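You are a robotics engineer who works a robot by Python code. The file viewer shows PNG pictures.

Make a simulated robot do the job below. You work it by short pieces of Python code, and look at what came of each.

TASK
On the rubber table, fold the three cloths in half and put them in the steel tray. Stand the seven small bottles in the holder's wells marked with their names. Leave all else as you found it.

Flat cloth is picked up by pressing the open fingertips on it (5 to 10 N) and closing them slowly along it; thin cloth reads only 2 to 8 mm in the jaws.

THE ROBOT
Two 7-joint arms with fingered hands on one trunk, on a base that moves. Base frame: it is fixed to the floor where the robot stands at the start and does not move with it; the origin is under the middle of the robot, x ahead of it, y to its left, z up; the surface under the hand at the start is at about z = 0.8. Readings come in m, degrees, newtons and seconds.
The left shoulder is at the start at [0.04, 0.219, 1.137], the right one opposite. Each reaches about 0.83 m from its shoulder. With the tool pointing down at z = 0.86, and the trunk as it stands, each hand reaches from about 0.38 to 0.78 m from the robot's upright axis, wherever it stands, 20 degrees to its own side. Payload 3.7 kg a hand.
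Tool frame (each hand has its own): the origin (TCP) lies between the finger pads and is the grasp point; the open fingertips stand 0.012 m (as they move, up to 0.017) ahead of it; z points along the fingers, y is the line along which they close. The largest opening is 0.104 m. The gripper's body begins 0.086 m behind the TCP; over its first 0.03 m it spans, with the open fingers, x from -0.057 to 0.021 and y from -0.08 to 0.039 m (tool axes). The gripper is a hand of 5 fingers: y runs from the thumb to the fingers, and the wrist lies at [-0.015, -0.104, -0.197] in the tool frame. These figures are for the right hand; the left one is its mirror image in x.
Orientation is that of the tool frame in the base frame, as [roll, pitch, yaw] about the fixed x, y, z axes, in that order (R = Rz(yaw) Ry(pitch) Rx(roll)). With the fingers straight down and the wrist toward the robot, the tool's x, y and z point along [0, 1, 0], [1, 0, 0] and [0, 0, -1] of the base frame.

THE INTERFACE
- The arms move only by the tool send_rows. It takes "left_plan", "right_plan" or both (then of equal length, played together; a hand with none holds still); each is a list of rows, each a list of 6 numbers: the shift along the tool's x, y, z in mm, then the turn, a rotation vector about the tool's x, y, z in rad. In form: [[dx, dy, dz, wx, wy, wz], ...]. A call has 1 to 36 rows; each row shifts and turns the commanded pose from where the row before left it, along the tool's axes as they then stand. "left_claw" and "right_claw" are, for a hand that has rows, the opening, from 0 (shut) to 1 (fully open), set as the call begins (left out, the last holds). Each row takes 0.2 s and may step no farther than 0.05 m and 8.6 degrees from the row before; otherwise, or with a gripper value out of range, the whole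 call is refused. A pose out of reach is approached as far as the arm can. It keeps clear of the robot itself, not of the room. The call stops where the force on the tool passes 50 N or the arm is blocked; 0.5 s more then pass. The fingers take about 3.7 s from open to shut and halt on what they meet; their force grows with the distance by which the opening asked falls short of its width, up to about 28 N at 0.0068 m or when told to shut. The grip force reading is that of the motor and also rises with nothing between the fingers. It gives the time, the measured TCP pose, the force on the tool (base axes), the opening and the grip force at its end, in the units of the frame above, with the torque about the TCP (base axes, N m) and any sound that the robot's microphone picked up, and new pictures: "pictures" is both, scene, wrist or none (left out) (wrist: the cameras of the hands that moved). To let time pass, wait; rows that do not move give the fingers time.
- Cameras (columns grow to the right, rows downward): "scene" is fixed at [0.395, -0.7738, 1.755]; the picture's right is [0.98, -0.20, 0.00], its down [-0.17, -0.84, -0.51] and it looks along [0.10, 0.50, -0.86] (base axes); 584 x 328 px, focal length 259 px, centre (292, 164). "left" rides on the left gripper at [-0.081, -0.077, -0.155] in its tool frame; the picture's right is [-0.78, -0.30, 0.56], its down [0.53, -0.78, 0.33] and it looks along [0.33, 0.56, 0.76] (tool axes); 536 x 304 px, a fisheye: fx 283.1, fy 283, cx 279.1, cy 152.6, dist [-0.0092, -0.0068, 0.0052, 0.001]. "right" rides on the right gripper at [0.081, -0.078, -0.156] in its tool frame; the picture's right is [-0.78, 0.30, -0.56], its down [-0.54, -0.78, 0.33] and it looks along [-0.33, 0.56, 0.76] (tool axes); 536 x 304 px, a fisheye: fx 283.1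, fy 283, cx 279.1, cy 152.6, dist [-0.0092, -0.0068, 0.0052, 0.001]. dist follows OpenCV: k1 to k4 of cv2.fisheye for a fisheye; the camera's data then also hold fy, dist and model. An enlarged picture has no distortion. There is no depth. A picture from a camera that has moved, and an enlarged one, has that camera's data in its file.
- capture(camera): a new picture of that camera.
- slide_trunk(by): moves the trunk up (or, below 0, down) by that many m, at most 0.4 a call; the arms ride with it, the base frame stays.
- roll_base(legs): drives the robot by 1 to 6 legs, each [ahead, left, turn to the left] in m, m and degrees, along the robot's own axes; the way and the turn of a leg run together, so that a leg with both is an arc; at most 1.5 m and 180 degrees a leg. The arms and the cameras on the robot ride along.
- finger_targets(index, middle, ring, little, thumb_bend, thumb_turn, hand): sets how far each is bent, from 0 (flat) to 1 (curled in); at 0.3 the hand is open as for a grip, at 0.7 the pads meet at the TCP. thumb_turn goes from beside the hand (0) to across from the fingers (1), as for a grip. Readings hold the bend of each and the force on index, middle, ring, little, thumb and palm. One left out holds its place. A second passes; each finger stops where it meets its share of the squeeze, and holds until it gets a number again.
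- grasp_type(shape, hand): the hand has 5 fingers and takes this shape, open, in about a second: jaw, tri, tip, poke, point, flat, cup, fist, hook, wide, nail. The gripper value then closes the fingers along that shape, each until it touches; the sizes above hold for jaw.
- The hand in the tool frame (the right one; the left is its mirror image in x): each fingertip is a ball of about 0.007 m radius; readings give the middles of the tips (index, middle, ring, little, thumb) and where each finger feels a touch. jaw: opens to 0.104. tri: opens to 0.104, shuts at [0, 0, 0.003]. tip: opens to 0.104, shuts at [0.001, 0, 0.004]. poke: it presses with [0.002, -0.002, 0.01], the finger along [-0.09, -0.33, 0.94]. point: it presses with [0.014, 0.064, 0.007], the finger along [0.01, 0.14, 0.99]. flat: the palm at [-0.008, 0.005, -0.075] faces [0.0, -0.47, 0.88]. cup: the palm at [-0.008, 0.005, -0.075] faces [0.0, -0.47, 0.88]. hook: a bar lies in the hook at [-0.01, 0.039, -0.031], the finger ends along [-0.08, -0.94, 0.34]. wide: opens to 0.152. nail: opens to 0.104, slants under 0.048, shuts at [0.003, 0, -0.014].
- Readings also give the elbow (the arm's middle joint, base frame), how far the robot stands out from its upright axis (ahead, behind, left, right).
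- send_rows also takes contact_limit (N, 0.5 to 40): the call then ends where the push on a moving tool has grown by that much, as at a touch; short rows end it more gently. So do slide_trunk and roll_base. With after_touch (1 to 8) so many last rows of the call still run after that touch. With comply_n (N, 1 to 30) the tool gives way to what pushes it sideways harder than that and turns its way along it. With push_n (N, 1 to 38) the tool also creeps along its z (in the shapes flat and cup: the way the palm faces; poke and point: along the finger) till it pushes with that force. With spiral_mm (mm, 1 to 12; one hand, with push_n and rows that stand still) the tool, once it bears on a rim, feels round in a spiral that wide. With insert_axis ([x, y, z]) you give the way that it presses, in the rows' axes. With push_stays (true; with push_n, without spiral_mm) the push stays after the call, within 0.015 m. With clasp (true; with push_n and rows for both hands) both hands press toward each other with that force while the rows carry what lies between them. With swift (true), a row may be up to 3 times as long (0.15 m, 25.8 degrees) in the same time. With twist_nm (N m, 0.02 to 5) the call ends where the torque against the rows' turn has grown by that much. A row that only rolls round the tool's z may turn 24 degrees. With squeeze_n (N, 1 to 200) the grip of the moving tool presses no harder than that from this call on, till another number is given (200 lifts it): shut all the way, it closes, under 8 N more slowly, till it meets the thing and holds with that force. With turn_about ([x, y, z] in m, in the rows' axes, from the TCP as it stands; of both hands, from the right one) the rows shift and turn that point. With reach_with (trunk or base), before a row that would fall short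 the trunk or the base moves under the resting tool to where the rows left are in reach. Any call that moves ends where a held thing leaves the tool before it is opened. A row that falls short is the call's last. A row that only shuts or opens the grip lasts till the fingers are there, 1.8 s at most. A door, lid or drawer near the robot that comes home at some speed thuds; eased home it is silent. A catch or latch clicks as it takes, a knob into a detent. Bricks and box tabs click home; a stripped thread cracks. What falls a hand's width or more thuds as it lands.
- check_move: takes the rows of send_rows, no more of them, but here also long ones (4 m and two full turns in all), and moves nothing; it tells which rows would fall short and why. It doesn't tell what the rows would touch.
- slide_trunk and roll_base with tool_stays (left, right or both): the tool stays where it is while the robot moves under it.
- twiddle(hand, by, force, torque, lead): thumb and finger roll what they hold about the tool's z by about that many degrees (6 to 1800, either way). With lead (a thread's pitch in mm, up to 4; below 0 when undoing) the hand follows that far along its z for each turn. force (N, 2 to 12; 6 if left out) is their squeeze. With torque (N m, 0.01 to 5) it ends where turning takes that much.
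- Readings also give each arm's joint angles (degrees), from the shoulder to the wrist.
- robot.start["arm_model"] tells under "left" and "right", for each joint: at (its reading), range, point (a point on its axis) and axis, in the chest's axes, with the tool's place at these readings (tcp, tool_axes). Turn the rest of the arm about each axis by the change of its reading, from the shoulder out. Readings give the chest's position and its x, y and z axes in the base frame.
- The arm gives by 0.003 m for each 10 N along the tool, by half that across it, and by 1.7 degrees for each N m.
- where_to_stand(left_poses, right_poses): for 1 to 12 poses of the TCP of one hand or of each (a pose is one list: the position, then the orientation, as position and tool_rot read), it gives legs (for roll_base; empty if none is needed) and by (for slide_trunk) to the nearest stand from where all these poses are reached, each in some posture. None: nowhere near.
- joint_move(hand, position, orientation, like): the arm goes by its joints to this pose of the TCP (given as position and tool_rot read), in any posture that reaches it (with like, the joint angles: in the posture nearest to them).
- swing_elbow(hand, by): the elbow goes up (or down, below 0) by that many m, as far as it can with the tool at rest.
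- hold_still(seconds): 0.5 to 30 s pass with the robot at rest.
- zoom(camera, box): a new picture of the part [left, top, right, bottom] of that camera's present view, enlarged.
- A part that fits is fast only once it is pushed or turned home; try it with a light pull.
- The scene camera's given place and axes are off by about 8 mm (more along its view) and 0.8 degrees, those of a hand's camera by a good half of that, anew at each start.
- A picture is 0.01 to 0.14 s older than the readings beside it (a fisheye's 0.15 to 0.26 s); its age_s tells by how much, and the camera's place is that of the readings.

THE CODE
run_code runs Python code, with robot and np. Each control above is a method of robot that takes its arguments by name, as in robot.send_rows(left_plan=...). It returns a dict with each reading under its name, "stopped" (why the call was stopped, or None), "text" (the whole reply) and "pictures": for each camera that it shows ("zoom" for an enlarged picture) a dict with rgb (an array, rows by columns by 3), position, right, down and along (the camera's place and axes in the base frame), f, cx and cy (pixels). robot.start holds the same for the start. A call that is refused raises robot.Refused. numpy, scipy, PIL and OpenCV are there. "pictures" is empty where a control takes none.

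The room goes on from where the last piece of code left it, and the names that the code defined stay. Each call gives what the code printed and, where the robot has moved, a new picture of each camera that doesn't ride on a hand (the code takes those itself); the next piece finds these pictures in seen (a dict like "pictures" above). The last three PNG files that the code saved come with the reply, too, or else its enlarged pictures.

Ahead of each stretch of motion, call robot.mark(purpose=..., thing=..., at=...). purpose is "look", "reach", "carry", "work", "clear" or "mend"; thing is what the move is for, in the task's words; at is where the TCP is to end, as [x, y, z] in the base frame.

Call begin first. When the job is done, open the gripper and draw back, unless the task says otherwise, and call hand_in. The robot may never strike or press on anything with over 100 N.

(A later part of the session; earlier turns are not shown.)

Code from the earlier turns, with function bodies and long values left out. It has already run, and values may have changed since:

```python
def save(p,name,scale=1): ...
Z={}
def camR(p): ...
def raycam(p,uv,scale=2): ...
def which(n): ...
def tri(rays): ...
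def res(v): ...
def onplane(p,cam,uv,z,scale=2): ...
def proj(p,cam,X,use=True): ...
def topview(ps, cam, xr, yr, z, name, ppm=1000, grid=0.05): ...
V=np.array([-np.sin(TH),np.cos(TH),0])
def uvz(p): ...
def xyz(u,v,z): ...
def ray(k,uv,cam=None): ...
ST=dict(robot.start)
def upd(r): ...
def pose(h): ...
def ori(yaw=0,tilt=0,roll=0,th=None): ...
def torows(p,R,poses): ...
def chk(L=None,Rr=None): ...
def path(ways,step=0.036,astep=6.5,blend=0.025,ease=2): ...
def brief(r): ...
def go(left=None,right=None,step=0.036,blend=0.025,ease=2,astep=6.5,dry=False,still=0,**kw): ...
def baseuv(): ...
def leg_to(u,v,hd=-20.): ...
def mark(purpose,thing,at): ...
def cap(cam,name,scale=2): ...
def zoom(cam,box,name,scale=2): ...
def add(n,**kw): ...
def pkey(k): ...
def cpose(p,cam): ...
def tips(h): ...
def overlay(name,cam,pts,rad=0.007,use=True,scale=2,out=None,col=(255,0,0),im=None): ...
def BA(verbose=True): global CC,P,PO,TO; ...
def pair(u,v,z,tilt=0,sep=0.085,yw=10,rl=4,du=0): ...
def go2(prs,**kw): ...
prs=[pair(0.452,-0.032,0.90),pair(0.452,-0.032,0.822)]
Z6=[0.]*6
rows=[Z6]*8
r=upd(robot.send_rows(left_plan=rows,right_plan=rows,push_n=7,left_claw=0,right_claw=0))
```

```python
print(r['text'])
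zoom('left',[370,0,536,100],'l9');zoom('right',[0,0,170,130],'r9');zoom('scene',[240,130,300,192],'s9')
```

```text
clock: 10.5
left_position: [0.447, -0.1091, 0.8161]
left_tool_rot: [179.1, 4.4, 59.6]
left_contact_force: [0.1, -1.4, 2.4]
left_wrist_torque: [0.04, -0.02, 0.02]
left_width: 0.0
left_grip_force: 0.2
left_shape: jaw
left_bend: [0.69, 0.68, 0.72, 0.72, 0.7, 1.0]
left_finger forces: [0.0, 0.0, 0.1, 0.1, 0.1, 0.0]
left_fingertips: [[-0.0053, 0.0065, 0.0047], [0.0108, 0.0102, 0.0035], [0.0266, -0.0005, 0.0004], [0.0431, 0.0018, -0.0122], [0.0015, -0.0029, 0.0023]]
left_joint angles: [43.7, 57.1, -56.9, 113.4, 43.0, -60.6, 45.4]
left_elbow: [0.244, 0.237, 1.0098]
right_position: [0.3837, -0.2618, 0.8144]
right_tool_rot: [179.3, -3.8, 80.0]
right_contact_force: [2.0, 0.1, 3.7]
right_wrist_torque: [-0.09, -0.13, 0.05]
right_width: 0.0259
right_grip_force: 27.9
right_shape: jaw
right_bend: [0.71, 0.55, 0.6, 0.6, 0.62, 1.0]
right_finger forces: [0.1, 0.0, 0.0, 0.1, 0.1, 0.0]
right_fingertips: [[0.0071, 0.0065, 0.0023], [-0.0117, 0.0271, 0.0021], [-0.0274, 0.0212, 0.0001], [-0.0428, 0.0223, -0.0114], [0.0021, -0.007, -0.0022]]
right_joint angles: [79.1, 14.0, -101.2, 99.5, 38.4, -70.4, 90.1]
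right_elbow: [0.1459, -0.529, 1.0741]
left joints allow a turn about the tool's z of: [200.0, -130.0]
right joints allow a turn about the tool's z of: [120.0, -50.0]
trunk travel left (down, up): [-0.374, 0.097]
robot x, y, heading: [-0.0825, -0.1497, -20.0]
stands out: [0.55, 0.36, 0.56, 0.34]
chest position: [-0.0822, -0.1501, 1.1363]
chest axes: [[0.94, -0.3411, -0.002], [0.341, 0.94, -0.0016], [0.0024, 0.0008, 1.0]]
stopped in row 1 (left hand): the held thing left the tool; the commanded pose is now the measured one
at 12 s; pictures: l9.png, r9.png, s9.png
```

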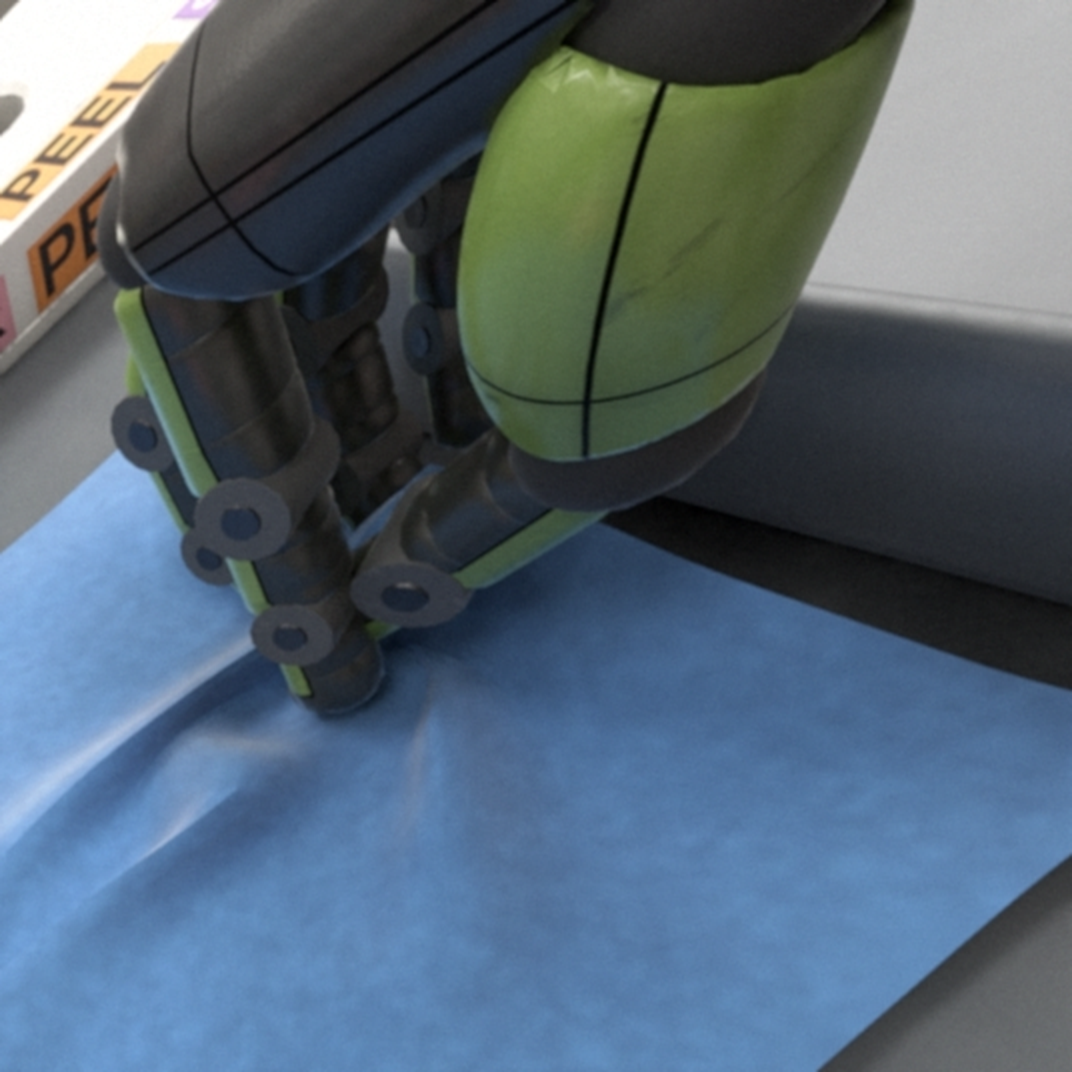

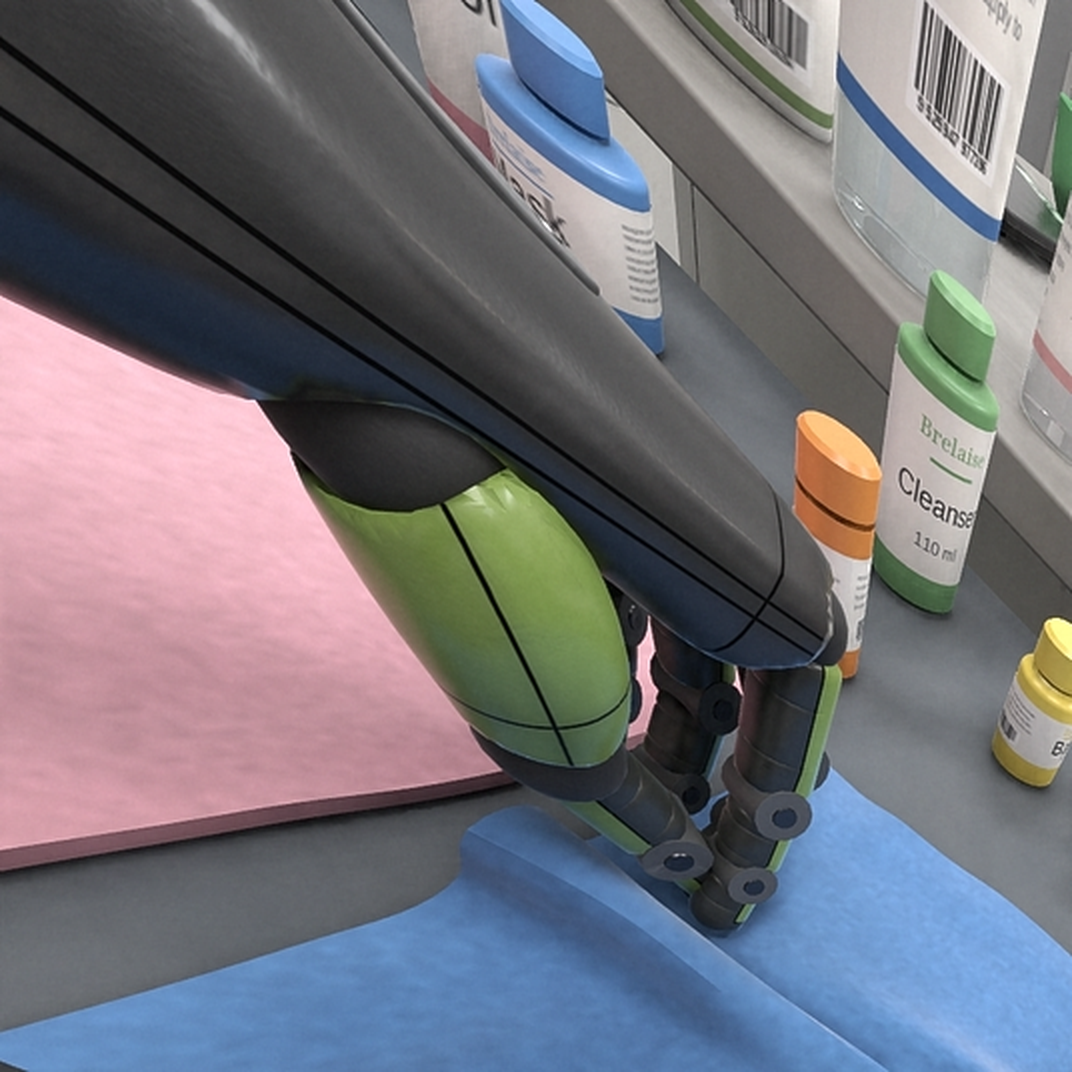

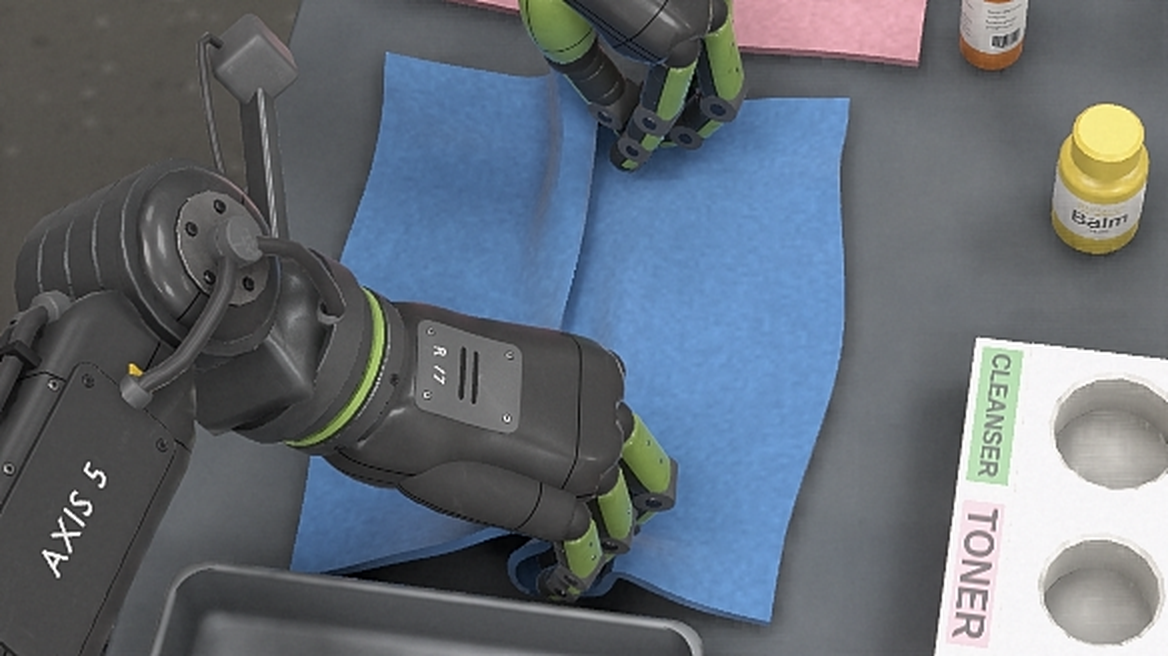

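```python
def m(k,uv,z,cam=None): return uvz(onplane(Z[k],cam or which(k),uv,z)).round(4)
for n,uv in dict(NL=(386,53),FL=(850,98),FR=(772,617),NR=(293,566),Nmid=(345,250),Fmid=(844,300)).items(): print(n,m('s9',uv,0.797))
for uv in [(565,85),(585,160),(570,270)]: print('ridge',m('s9',uv,0.81),m('s9',uv,0.82))
t=tri([ray('s9',(556,75),'scene'),ray('r9',(490,815),'right')]);print(uvz(t))
```

```text
NL [0.3469 0.0857 0.797 ]
FL [0.5486 0.0942 0.797 ]
FR [ 0.5555 -0.1529  0.797 ]
NR [ 0.3691 -0.1608  0.797 ]
Nmid [ 0.3539 -0.0159  0.797 ]
Fmid [ 0.5614 -0.0071  0.797 ]
ridge [0.4296 0.0721 0.81  ] [0.4317 0.065  0.82  ]
ridge [0.4455 0.0356 0.81  ] [0.4475 0.0289 0.82  ]
ridge [ 0.4502 -0.0187  0.81  ] [ 0.4522 -0.0248  0.82  ]
[0.42551813 0.07385063 0.82395493]
at 12 s; pictures: none, as the robot has not moved
```

```python
mark('mend','blue cloth',xyz(0.446,0.05,0.815))
def LP(u,v,z,yaw=-10,tilt=0,roll=-4): return (xyz(u,v,z)-TO['left'][:3],ori(yaw,tilt,roll))
def RP(u,v,z,yaw=10,tilt=0,roll=4): return (xyz(u,v,z)-TO['right'][:3],ori(yaw,tilt,roll))
r=go(left=[LP(0.455,0.05,0.848,-8),LP(0.446,0.048,0.848,-3),LP(0.446,0.048,0.835,-3)],left_claw=0.66,step=0.012,blend=0.006)
print([uvz(t).round(4) for t in tips('left')])
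zoom('right',[0,0,170,130],'r9');zoom('scene',[240,130,300,192],'s9')
```

```text
t=13.5 stopped=None
 left uvz=[0.4483 0.0466 0.8347] rot=[-179.9, 3.9, 67.0] F(uvz)=[ 0.  -0.3  0.8] w=0.0686 g=0.0 ff=[0.0, 0.0, 0.0, 0.0, 0.0, 0.1]
 right uvz=[ 0.45   -0.1151  0.8155] rot=[179.3, -3.9, 79.8] F(uvz)=[-0.   0.3  5.2] w=0.0054 g=28.2 ff=[0.0, 0.0, 0.0, 0.1, 0.0, 0.0]
[array([0.4904, 0.0386, 0.8315]), array([0.4893, 0.0552, 0.8297]), array([0.492 , 0.0709, 0.8326]), array([0.4947, 0.0874, 0.8445]), array([0.4051, 0.0482, 0.8324])]
at 14 s; pictures: scene, r9.png, s9.png
```

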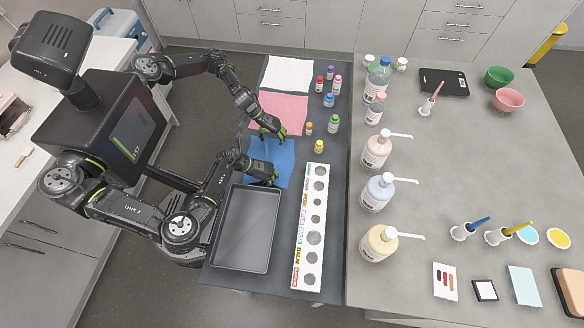

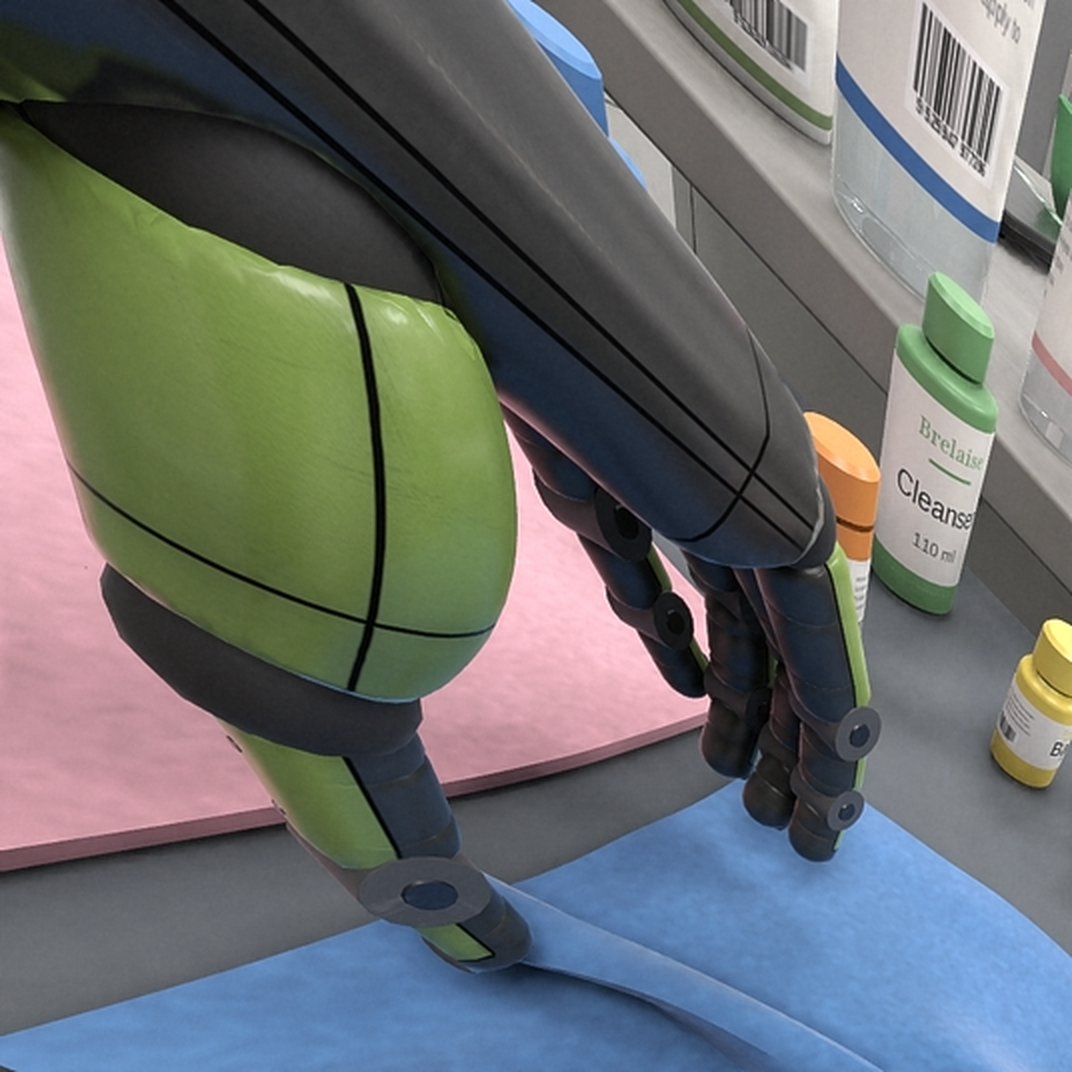

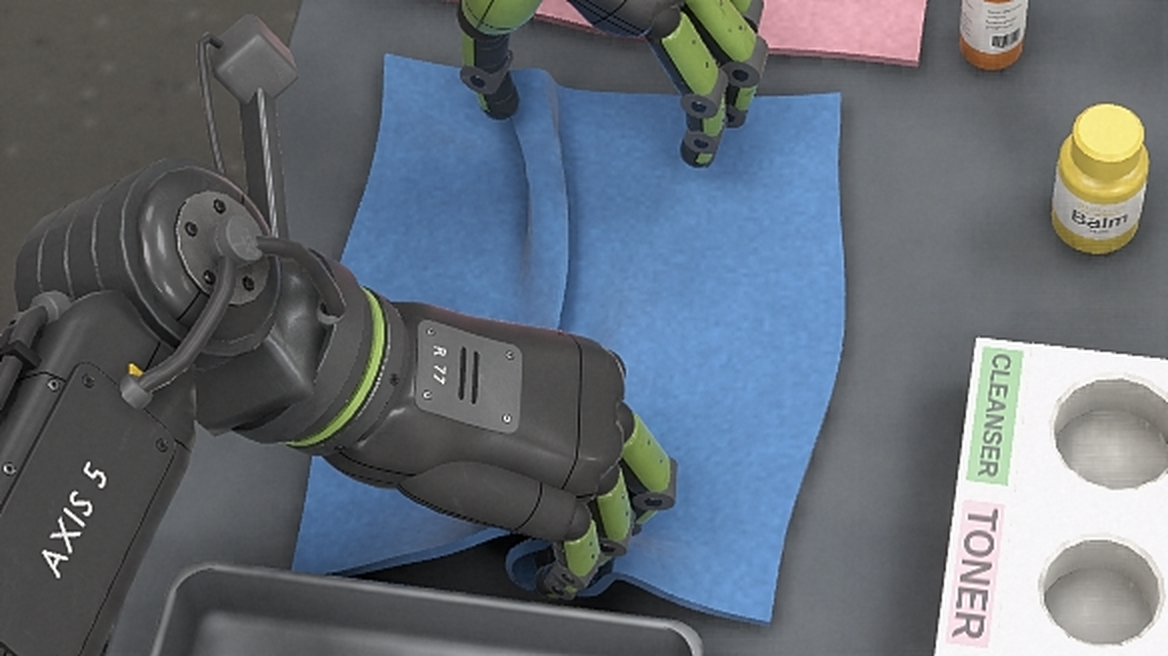

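```python
r=go(left=[LP(0.442,0.048,0.833,-3),LP(0.442,0.048,0.819,-3)],left_claw=0.74,step=0.008,blend=0.004,ease=1)
r=upd(robot.send_rows(left_plan=[Z6]*5,push_n=9));print(brief(r))
print([uvz(t).round(4) for t in tips('left')])
zoom('right',[0,30,150,130],'r9');zoom('scene',[240,130,300,192],'s9')
```

```text
t=14.6 stopped=None
 left uvz=[0.4442 0.0475 0.8188] rot=[-179.9, 3.9, 67.0] F(uvz)=[ 0.2 -0.5  0.6] w=0.0770 g=0.1 ff=[0.0, 0.0, 0.0, 0.0, 0.1, 0.0]
 right uvz=[ 0.4499 -0.1152  0.8155] rot=[179.3, -3.9, 79.8] F(uvz)=[0.  0.2 5.1] w=0.0054 g=28.1 ff=[0.1, 0.1, 0.0, 0.1, 0.0, 0.1]
t=15.8 stopped=None
 left uvz=[0.445  0.047  0.8153] rot=[179.4, 3.9, 66.9] F(uvz)=[-0.9  1.   8.6] w=0.0764 g=0.0 ff=[0.1, 0.0, 0.0, 0.0, 0.1, 0.0]
 right uvz=[ 0.4496 -0.1153  0.8156] rot=[179.3, -3.9, 79.8] F(uvz)=[0.3 0.4 4.8] w=0.0054 g=28.6 ff=[0.1, 0.0, 0.0, 0.1, 0.1, 0.1]
[array([0.4902, 0.0386, 0.8121]), array([0.491 , 0.0549, 0.8125]), array([0.4924, 0.0718, 0.8138]), array([0.4945, 0.0872, 0.8272]), array([0.3977, 0.0493, 0.8121])]
at 16 s; pictures: scene, r9.png, s9.png
```

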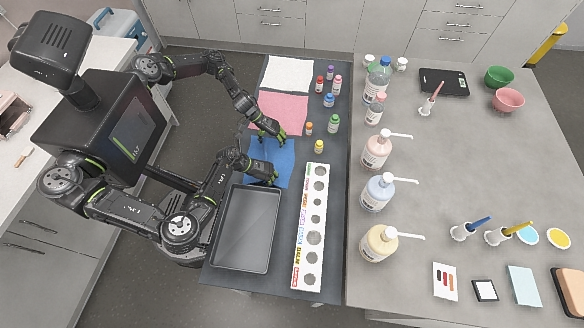

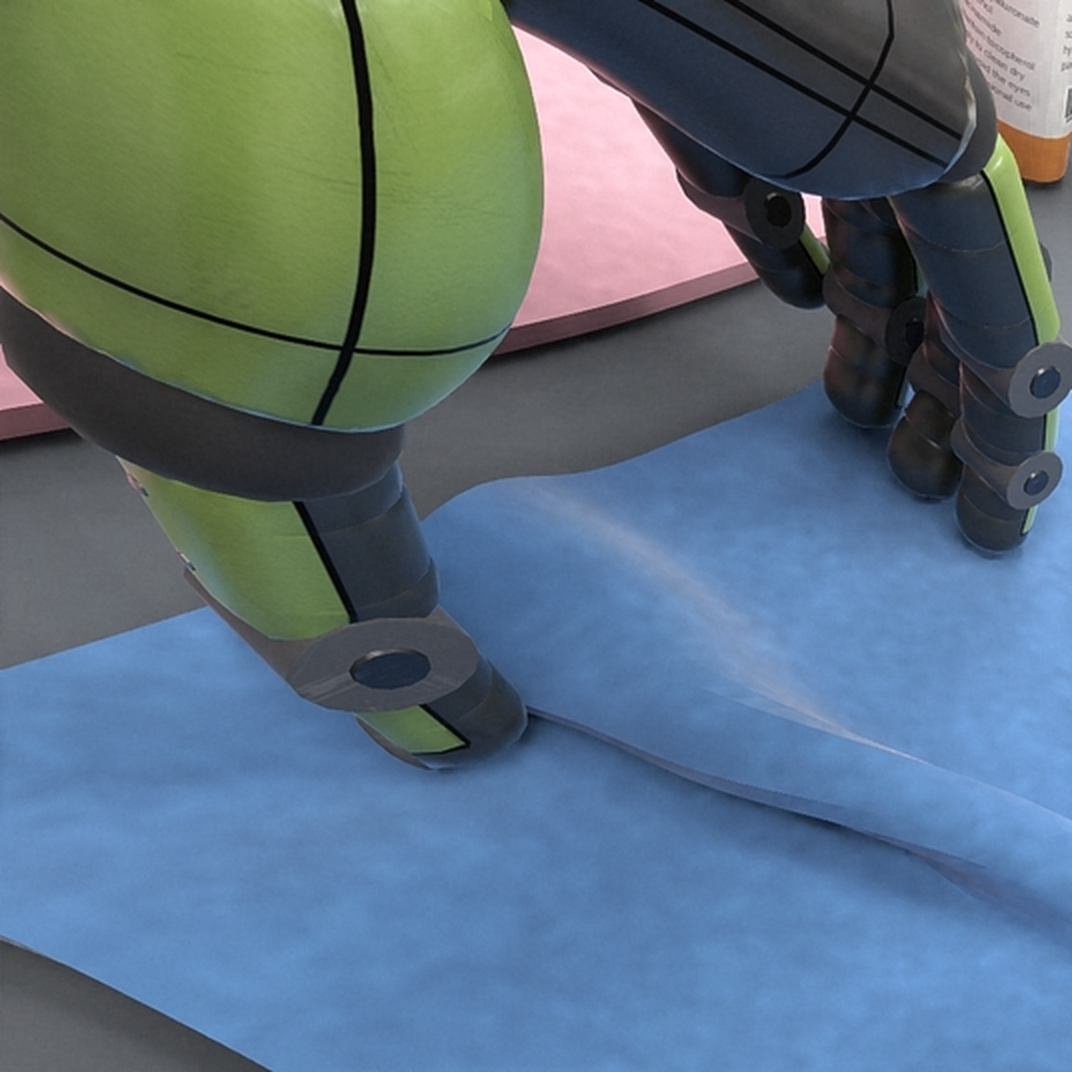

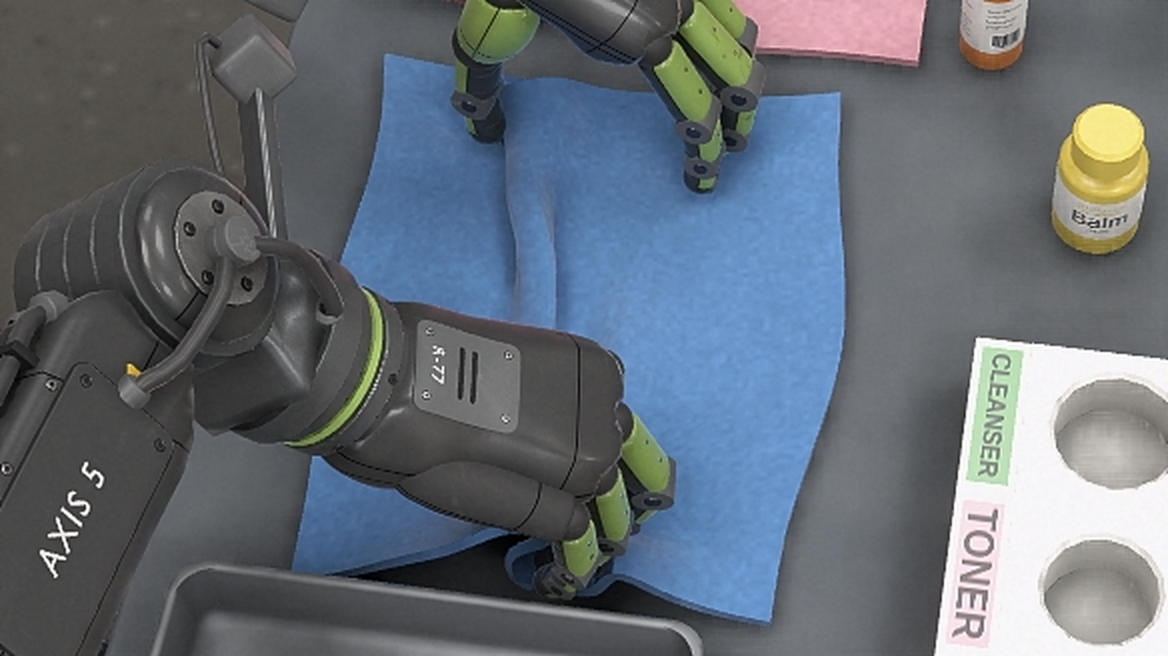

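```python
r=upd(robot.send_rows(left_plan=[Z6]*2,push_n=9,left_claw=0.2,squeeze_n=10));print(brief(r))
print([uvz(t).round(4) for t in tips('left')])
zoom('right',[0,10,150,120],'r9');zoom('scene',[240,130,300,192],'s9')
```

```text
t=17.5 stopped=None
 left uvz=[0.4473 0.0467 0.8148] rot=[179.2, 3.9, 66.8] F(uvz)=[ 3.8 -0.8  6.4] w=0.0389 g=10.1 ff=[0.0, 0.1, 0.0, 0.0, 0.1, 0.0]
 right uvz=[ 0.45   -0.1152  0.8154] rot=[179.4, -3.9, 79.8] F(uvz)=[-0.1  0.1  5.3] w=0.0054 g=28.0 ff=[0.0, 0.1, 0.1, 0.0, 0.0, 0.1]
[array([0.4596, 0.0402, 0.8132]), array([0.4849, 0.055 , 0.812 ]), array([0.4708, 0.0723, 0.813 ]), array([0.4735, 0.0892, 0.8243]), array([0.428, 0.047, 0.814])]
at 18 s; pictures: scene, r9.png, s9.png
```

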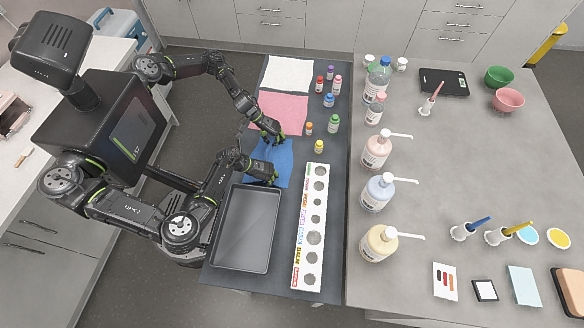

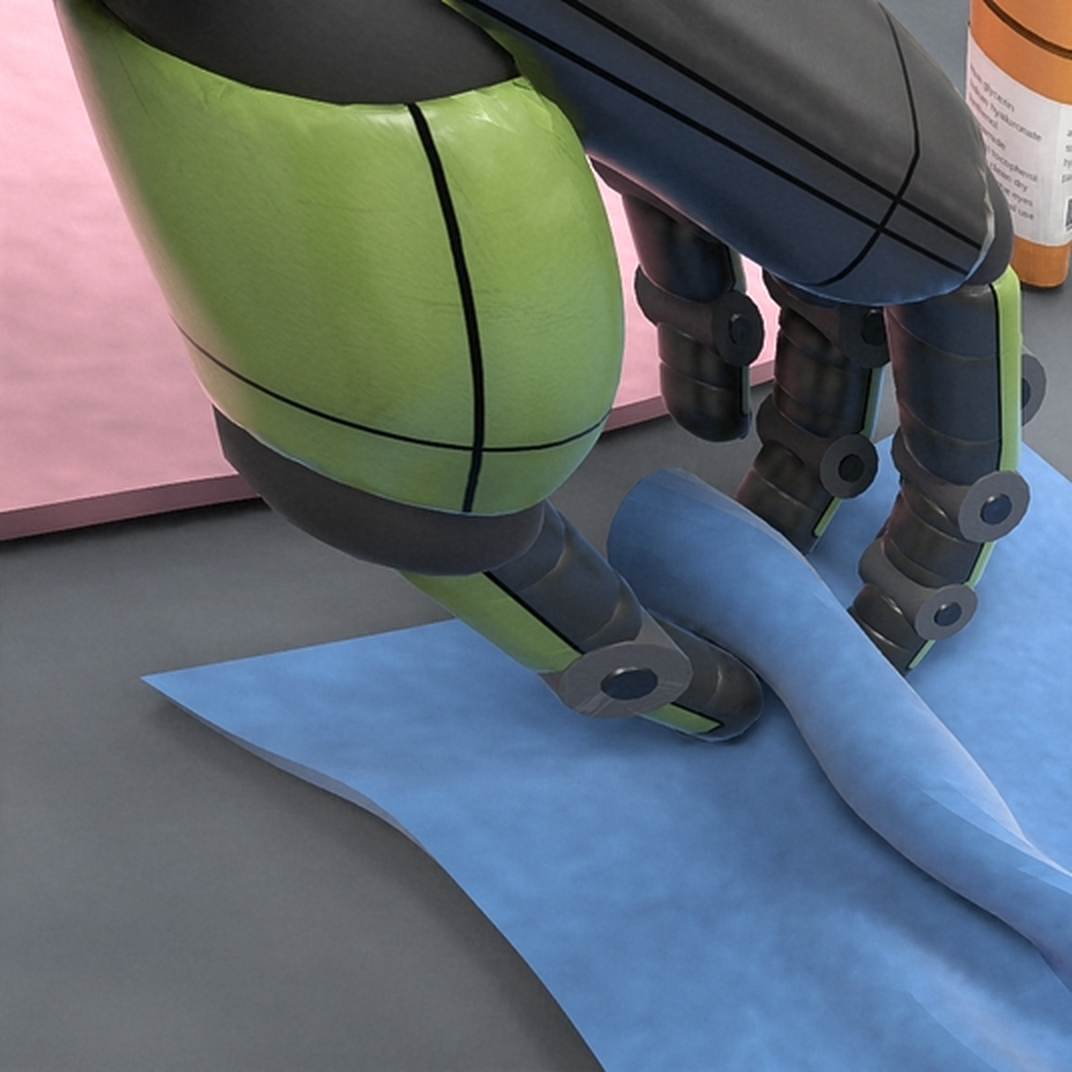

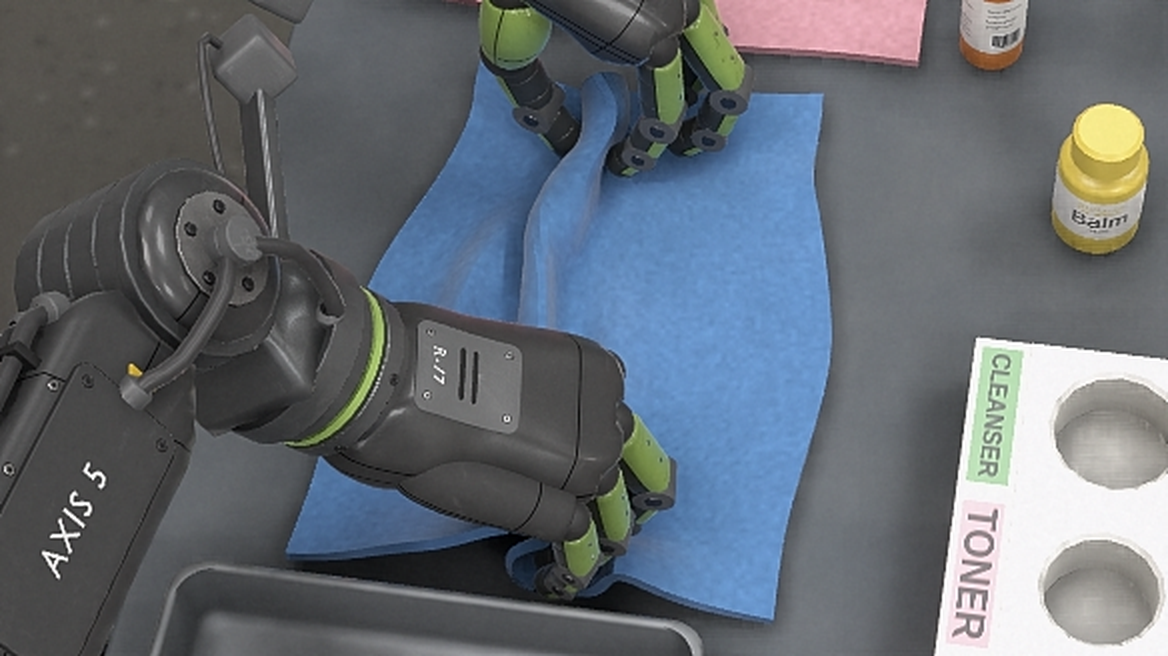

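```python
r=upd(robot.send_rows(left_plan=[Z6]*3,push_n=6,left_claw=0.0,squeeze_n=20));print(brief(r))
print([uvz(t).round(4) for t in tips('left')])
zoom('right',[0,10,150,120],'r9');zoom('scene',[240,130,300,192],'s9');zoom('left',[370,0,536,100],'l9')
```

```text
t=19.6 stopped=None
 left uvz=[0.4473 0.0469 0.8155] rot=[179.3, 4.0, 66.9] F(uvz)=[ 4.8 -0.2  7.2] w=0.0138 g=19.5 ff=[0.0, 0.0, 0.0, 0.0, 0.0, 0.0]
 right uvz=[ 0.4499 -0.1152  0.8155] rot=[179.3, -3.9, 79.8] F(uvz)=[0.2 0.1 5.1] w=0.0054 g=27.7 ff=[0.1, 0.1, 0.0, 0.0, 0.0, 0.1]
[array([0.4534, 0.0403, 0.8116]), array([0.466 , 0.0568, 0.8122]), array([0.4584, 0.074 , 0.8134]), array([0.46  , 0.0899, 0.8247]), array([0.4355, 0.0462, 0.8145])]
at 20 s; pictures: scene, r9.png, s9.png, l9.png
```

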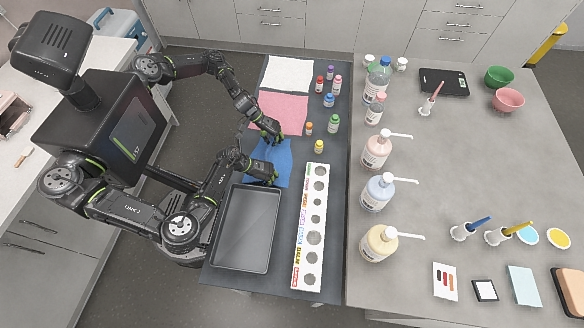

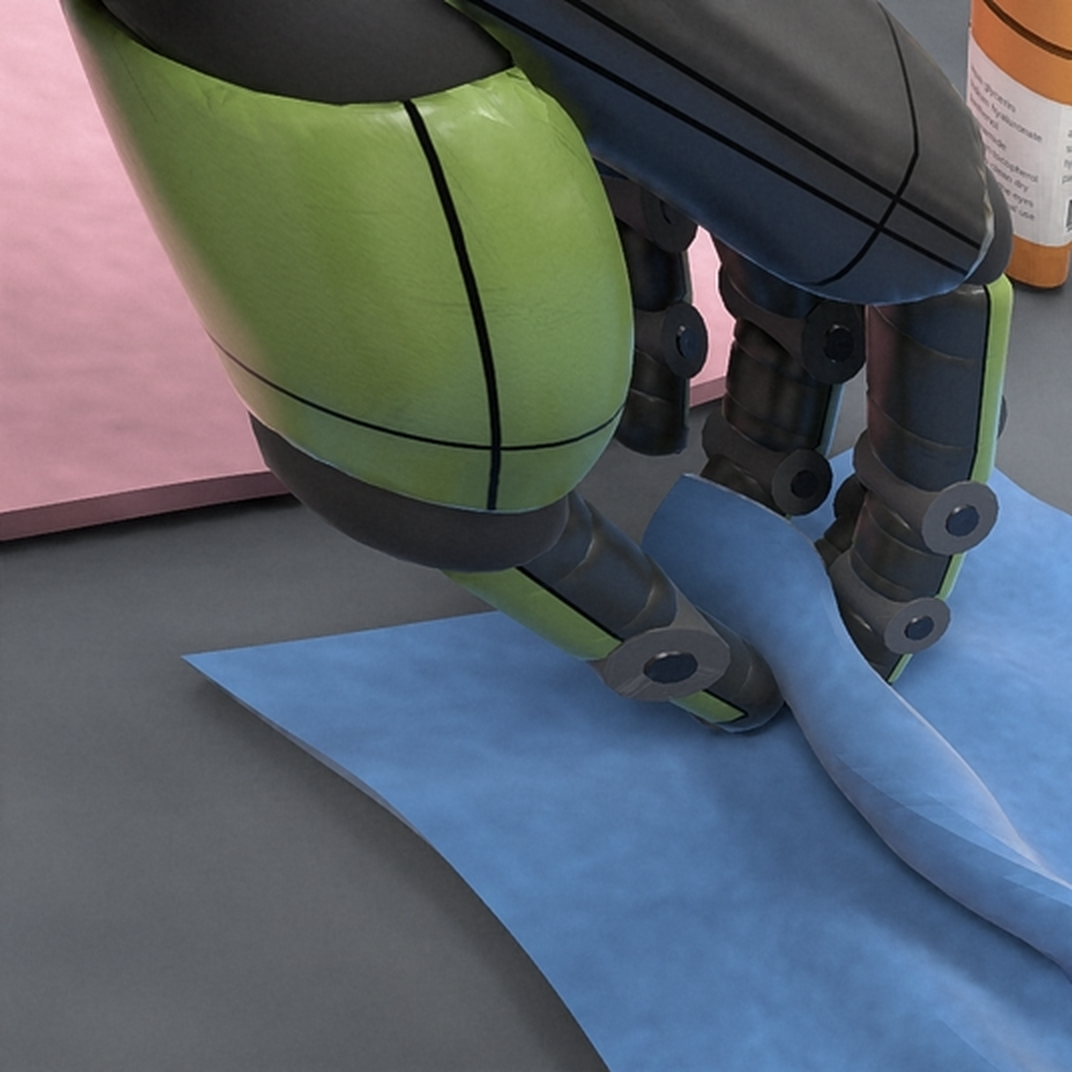

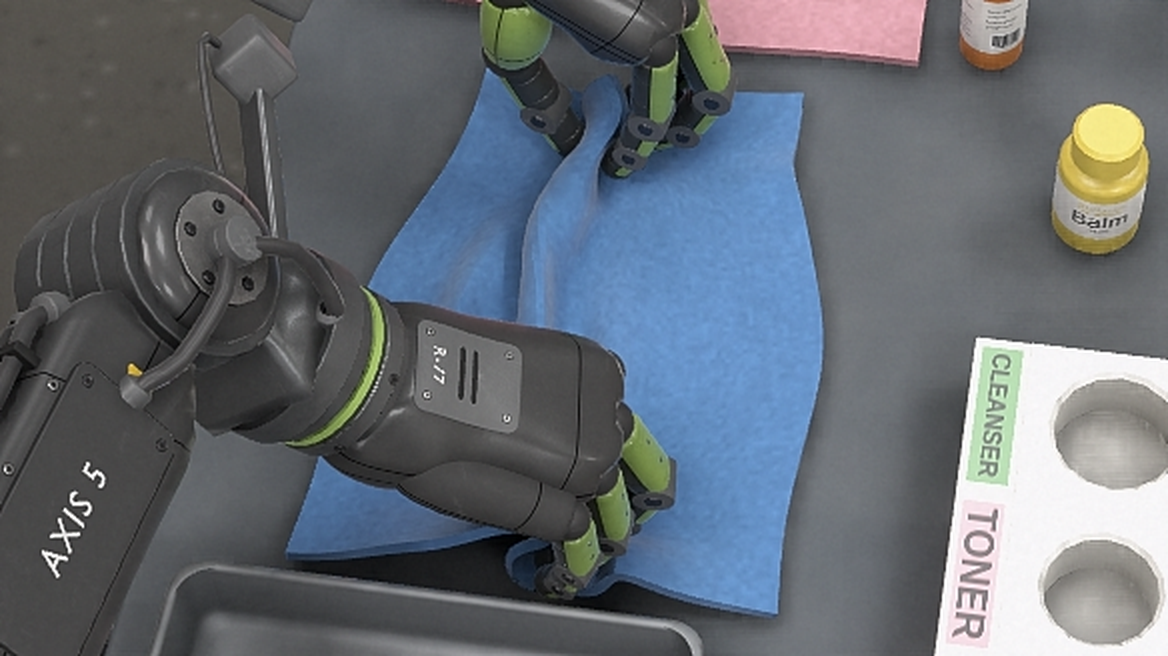

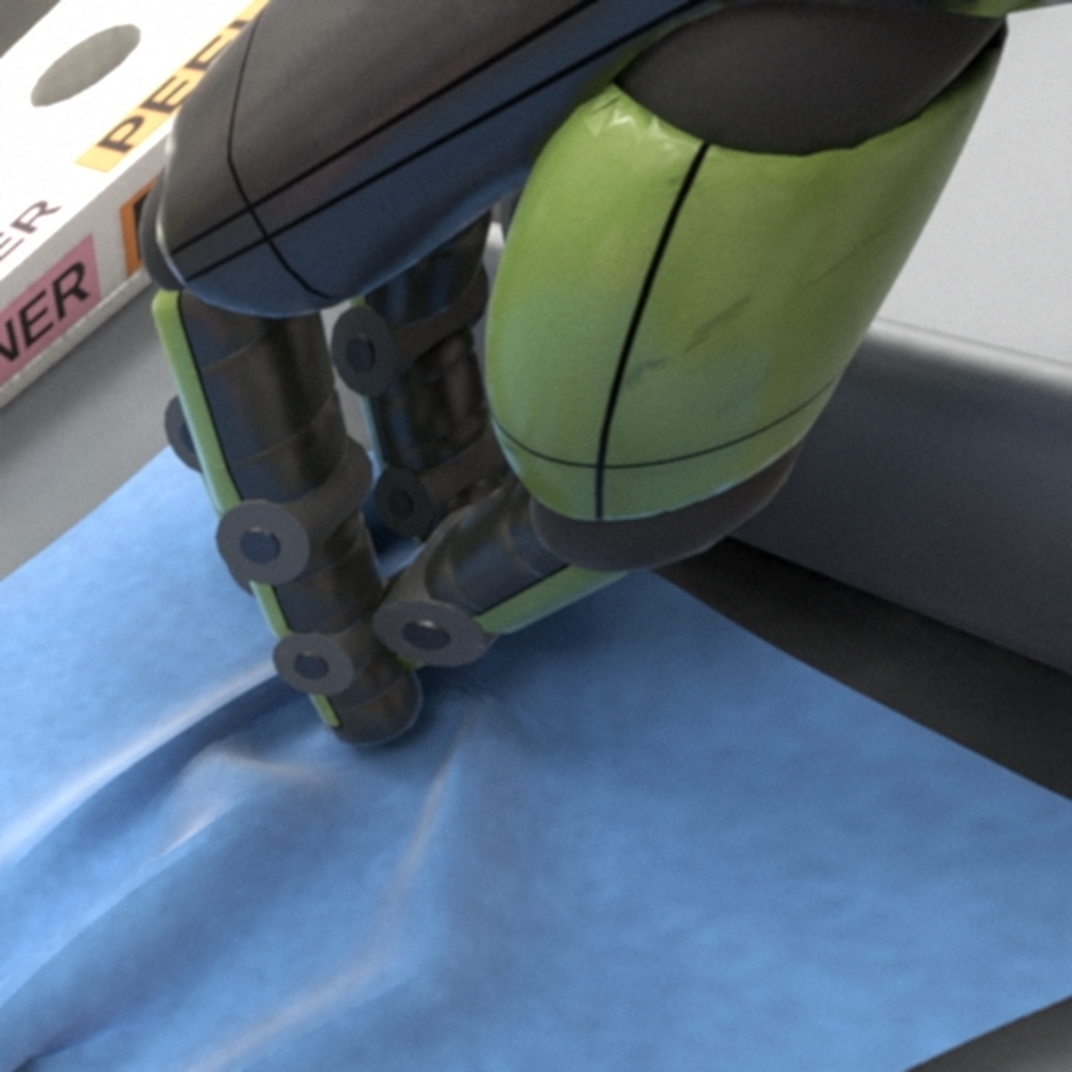

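```python
mark('work','blue cloth',xyz(0.452,-0.035,0.95))
r=go(left=[LP(0.447,0.048,0.87,-3),LP(0.45,0.05,0.955,-6)],right=[RP(0.453,-0.115,0.87),RP(0.45,-0.118,0.955)],step=0.018)
cap('left','La');cap('right','Ra');zoom('scene',[225,105,315,195],'sa')
```

```text
t=22.5 stopped=None
 left uvz=[0.4504 0.0486 0.9504] rot=[-179.4, 4.0, 64.3] F(uvz)=[-0.  -0.9 -0.1] w=0.0019 g=19.9 ff=[0.1, 0.0, 0.0, 0.0, 0.0, 0.0]
 right uvz=[ 0.4455 -0.1185  0.9511] rot=[-179.8, -4.2, 79.9] F(uvz)=[-0.6  0.6 -1. ] w=0.0046 g=28.5 ff=[0.0, 0.1, 0.0, 0.1, 0.1, 0.0]
at 25 s; pictures: scene, La.png, Ra.png, sa.png
```

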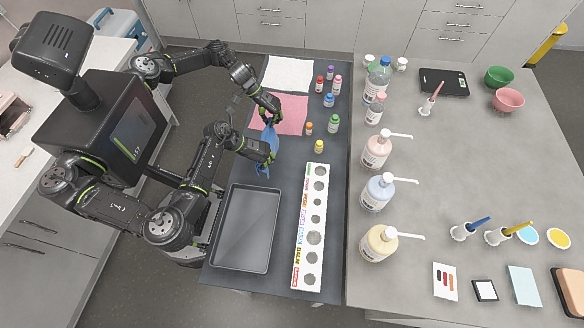

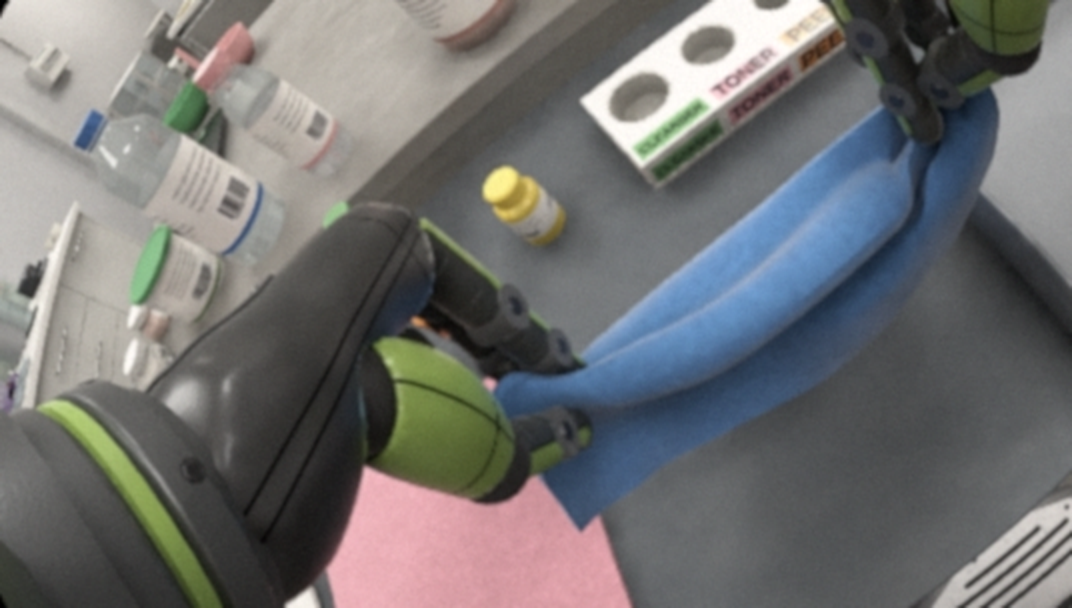

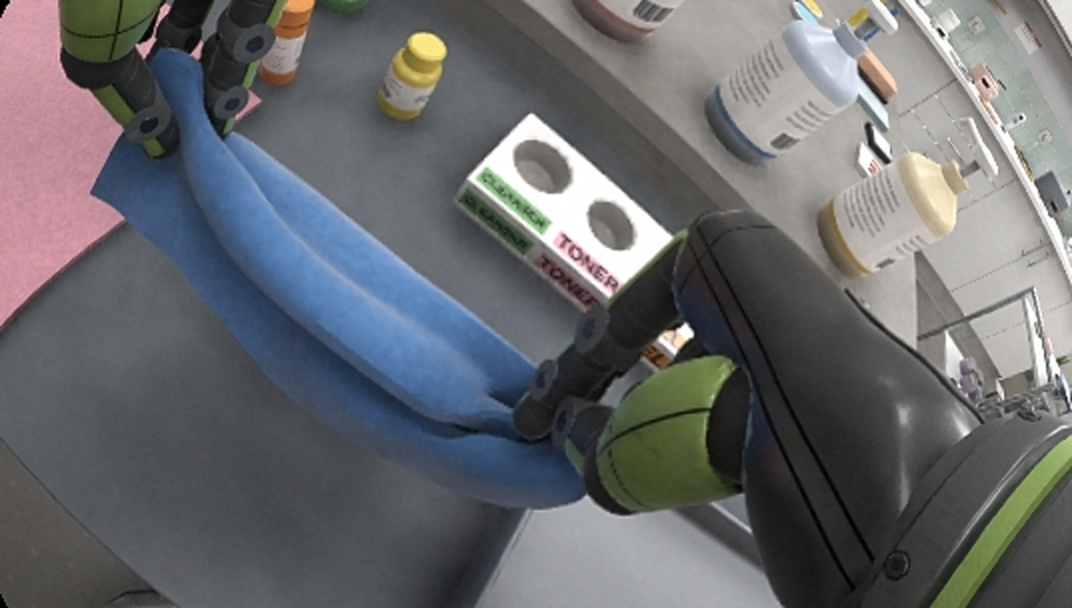

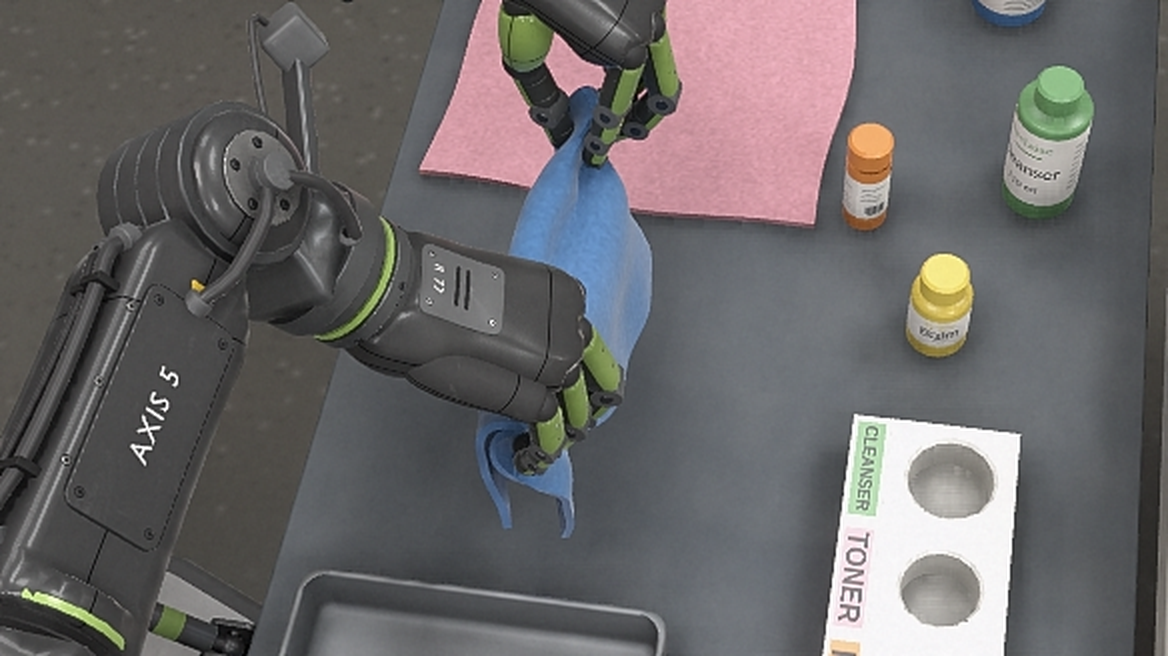

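```python
def onv(k,uv,v,cam=None):
    o,d=ray(k,uv,cam);return uvz(o+d*(v-o@V)/(d@V)).round(4)
for v in(-0.14,-0.15,-0.16):print(onv('sa',(507,527),v,'scene'),onv('sa',(568,537),v,'scene'))
print(uvz(tri([ray('La',(581,530)),ray('Ra',(91,191))])))
zoom('scene',[250,145,285,185],'s9')
```

```text
[ 0.439  -0.14    0.8334] [ 0.473  -0.14    0.8319]
[ 0.4433 -0.15    0.8536] [ 0.4765 -0.15    0.8521]
[ 0.4476 -0.16    0.8737] [ 0.4801 -0.16    0.8723]
[0.41693115 0.08361401 0.89511732]
at 25 s; pictures: s9.png
```

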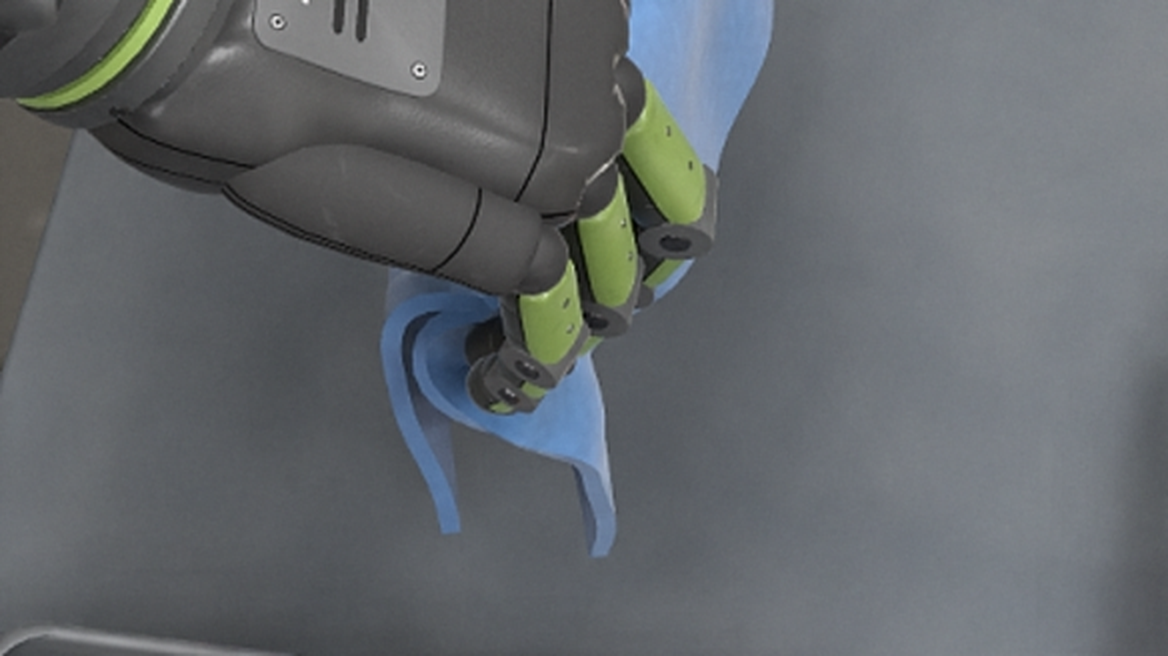

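```python
t=tri([ray('c2',(748,530)),ray('R1',(303,240)),ray('L1',(996,176))]);print(uvz(t))
t2=tri([ray('t1',(420,44)),ray('R1',(166,470))]);print(uvz(t2))
zr=0.831
for uv in [(540,58),(640,69),(655,140),(605,440),(560,494),(340,463),(310,420),(405,85)]: print(m('t1',uv,zr))
print([l for l in go(left=[LP(0.375,-0.251,0.94,-6),LP(0.375,-0.251,0.875,-6),LP(0.42,-0.251,0.84,-6),LP(0.47,-0.251,0.822,-6)],right=[RP(0.375,-0.419,0.94),RP(0.375,-0.419,0.875),RP(0.42,-0.419,0.84),RP(0.47,-0.419,0.822)],dry=True)])
```

```text
[ 0.5292091  -0.18060523  0.83314586]
[ 0.33944001 -0.18253319  0.82885194]
[ 0.4352 -0.1805  0.831 ]
[ 0.5137 -0.1775  0.831 ]
[ 0.5357 -0.2334  0.831 ]
[ 0.5412 -0.4491  0.831 ]
[ 0.5188 -0.4866  0.831 ]
[ 0.3711 -0.4906  0.831 ]
[ 0.3431 -0.4675  0.831 ]
[ 0.3382 -0.2193  0.831 ]
[16, 'every row is in reach\nleft fingertips at the last pose, as now bent (base frame): [[0.359, -0.408, 0.817], [0.372, -0.392, 0.818], [0.37, -0.373, 0.82], [0.378, -0.359, 0.831], [0.345, -0.394, 0.819]]\nright fingertips at the last pose, as now bent (base frame): [[0.292, -0.548, 0.821], [0.31, -0.568, 0.818], [0.294, -0.582, 0.82], [0.293, -0.597, 0.831], [0.299, -0.558, 0.824]]']
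at 25 s; pictures: scene
```

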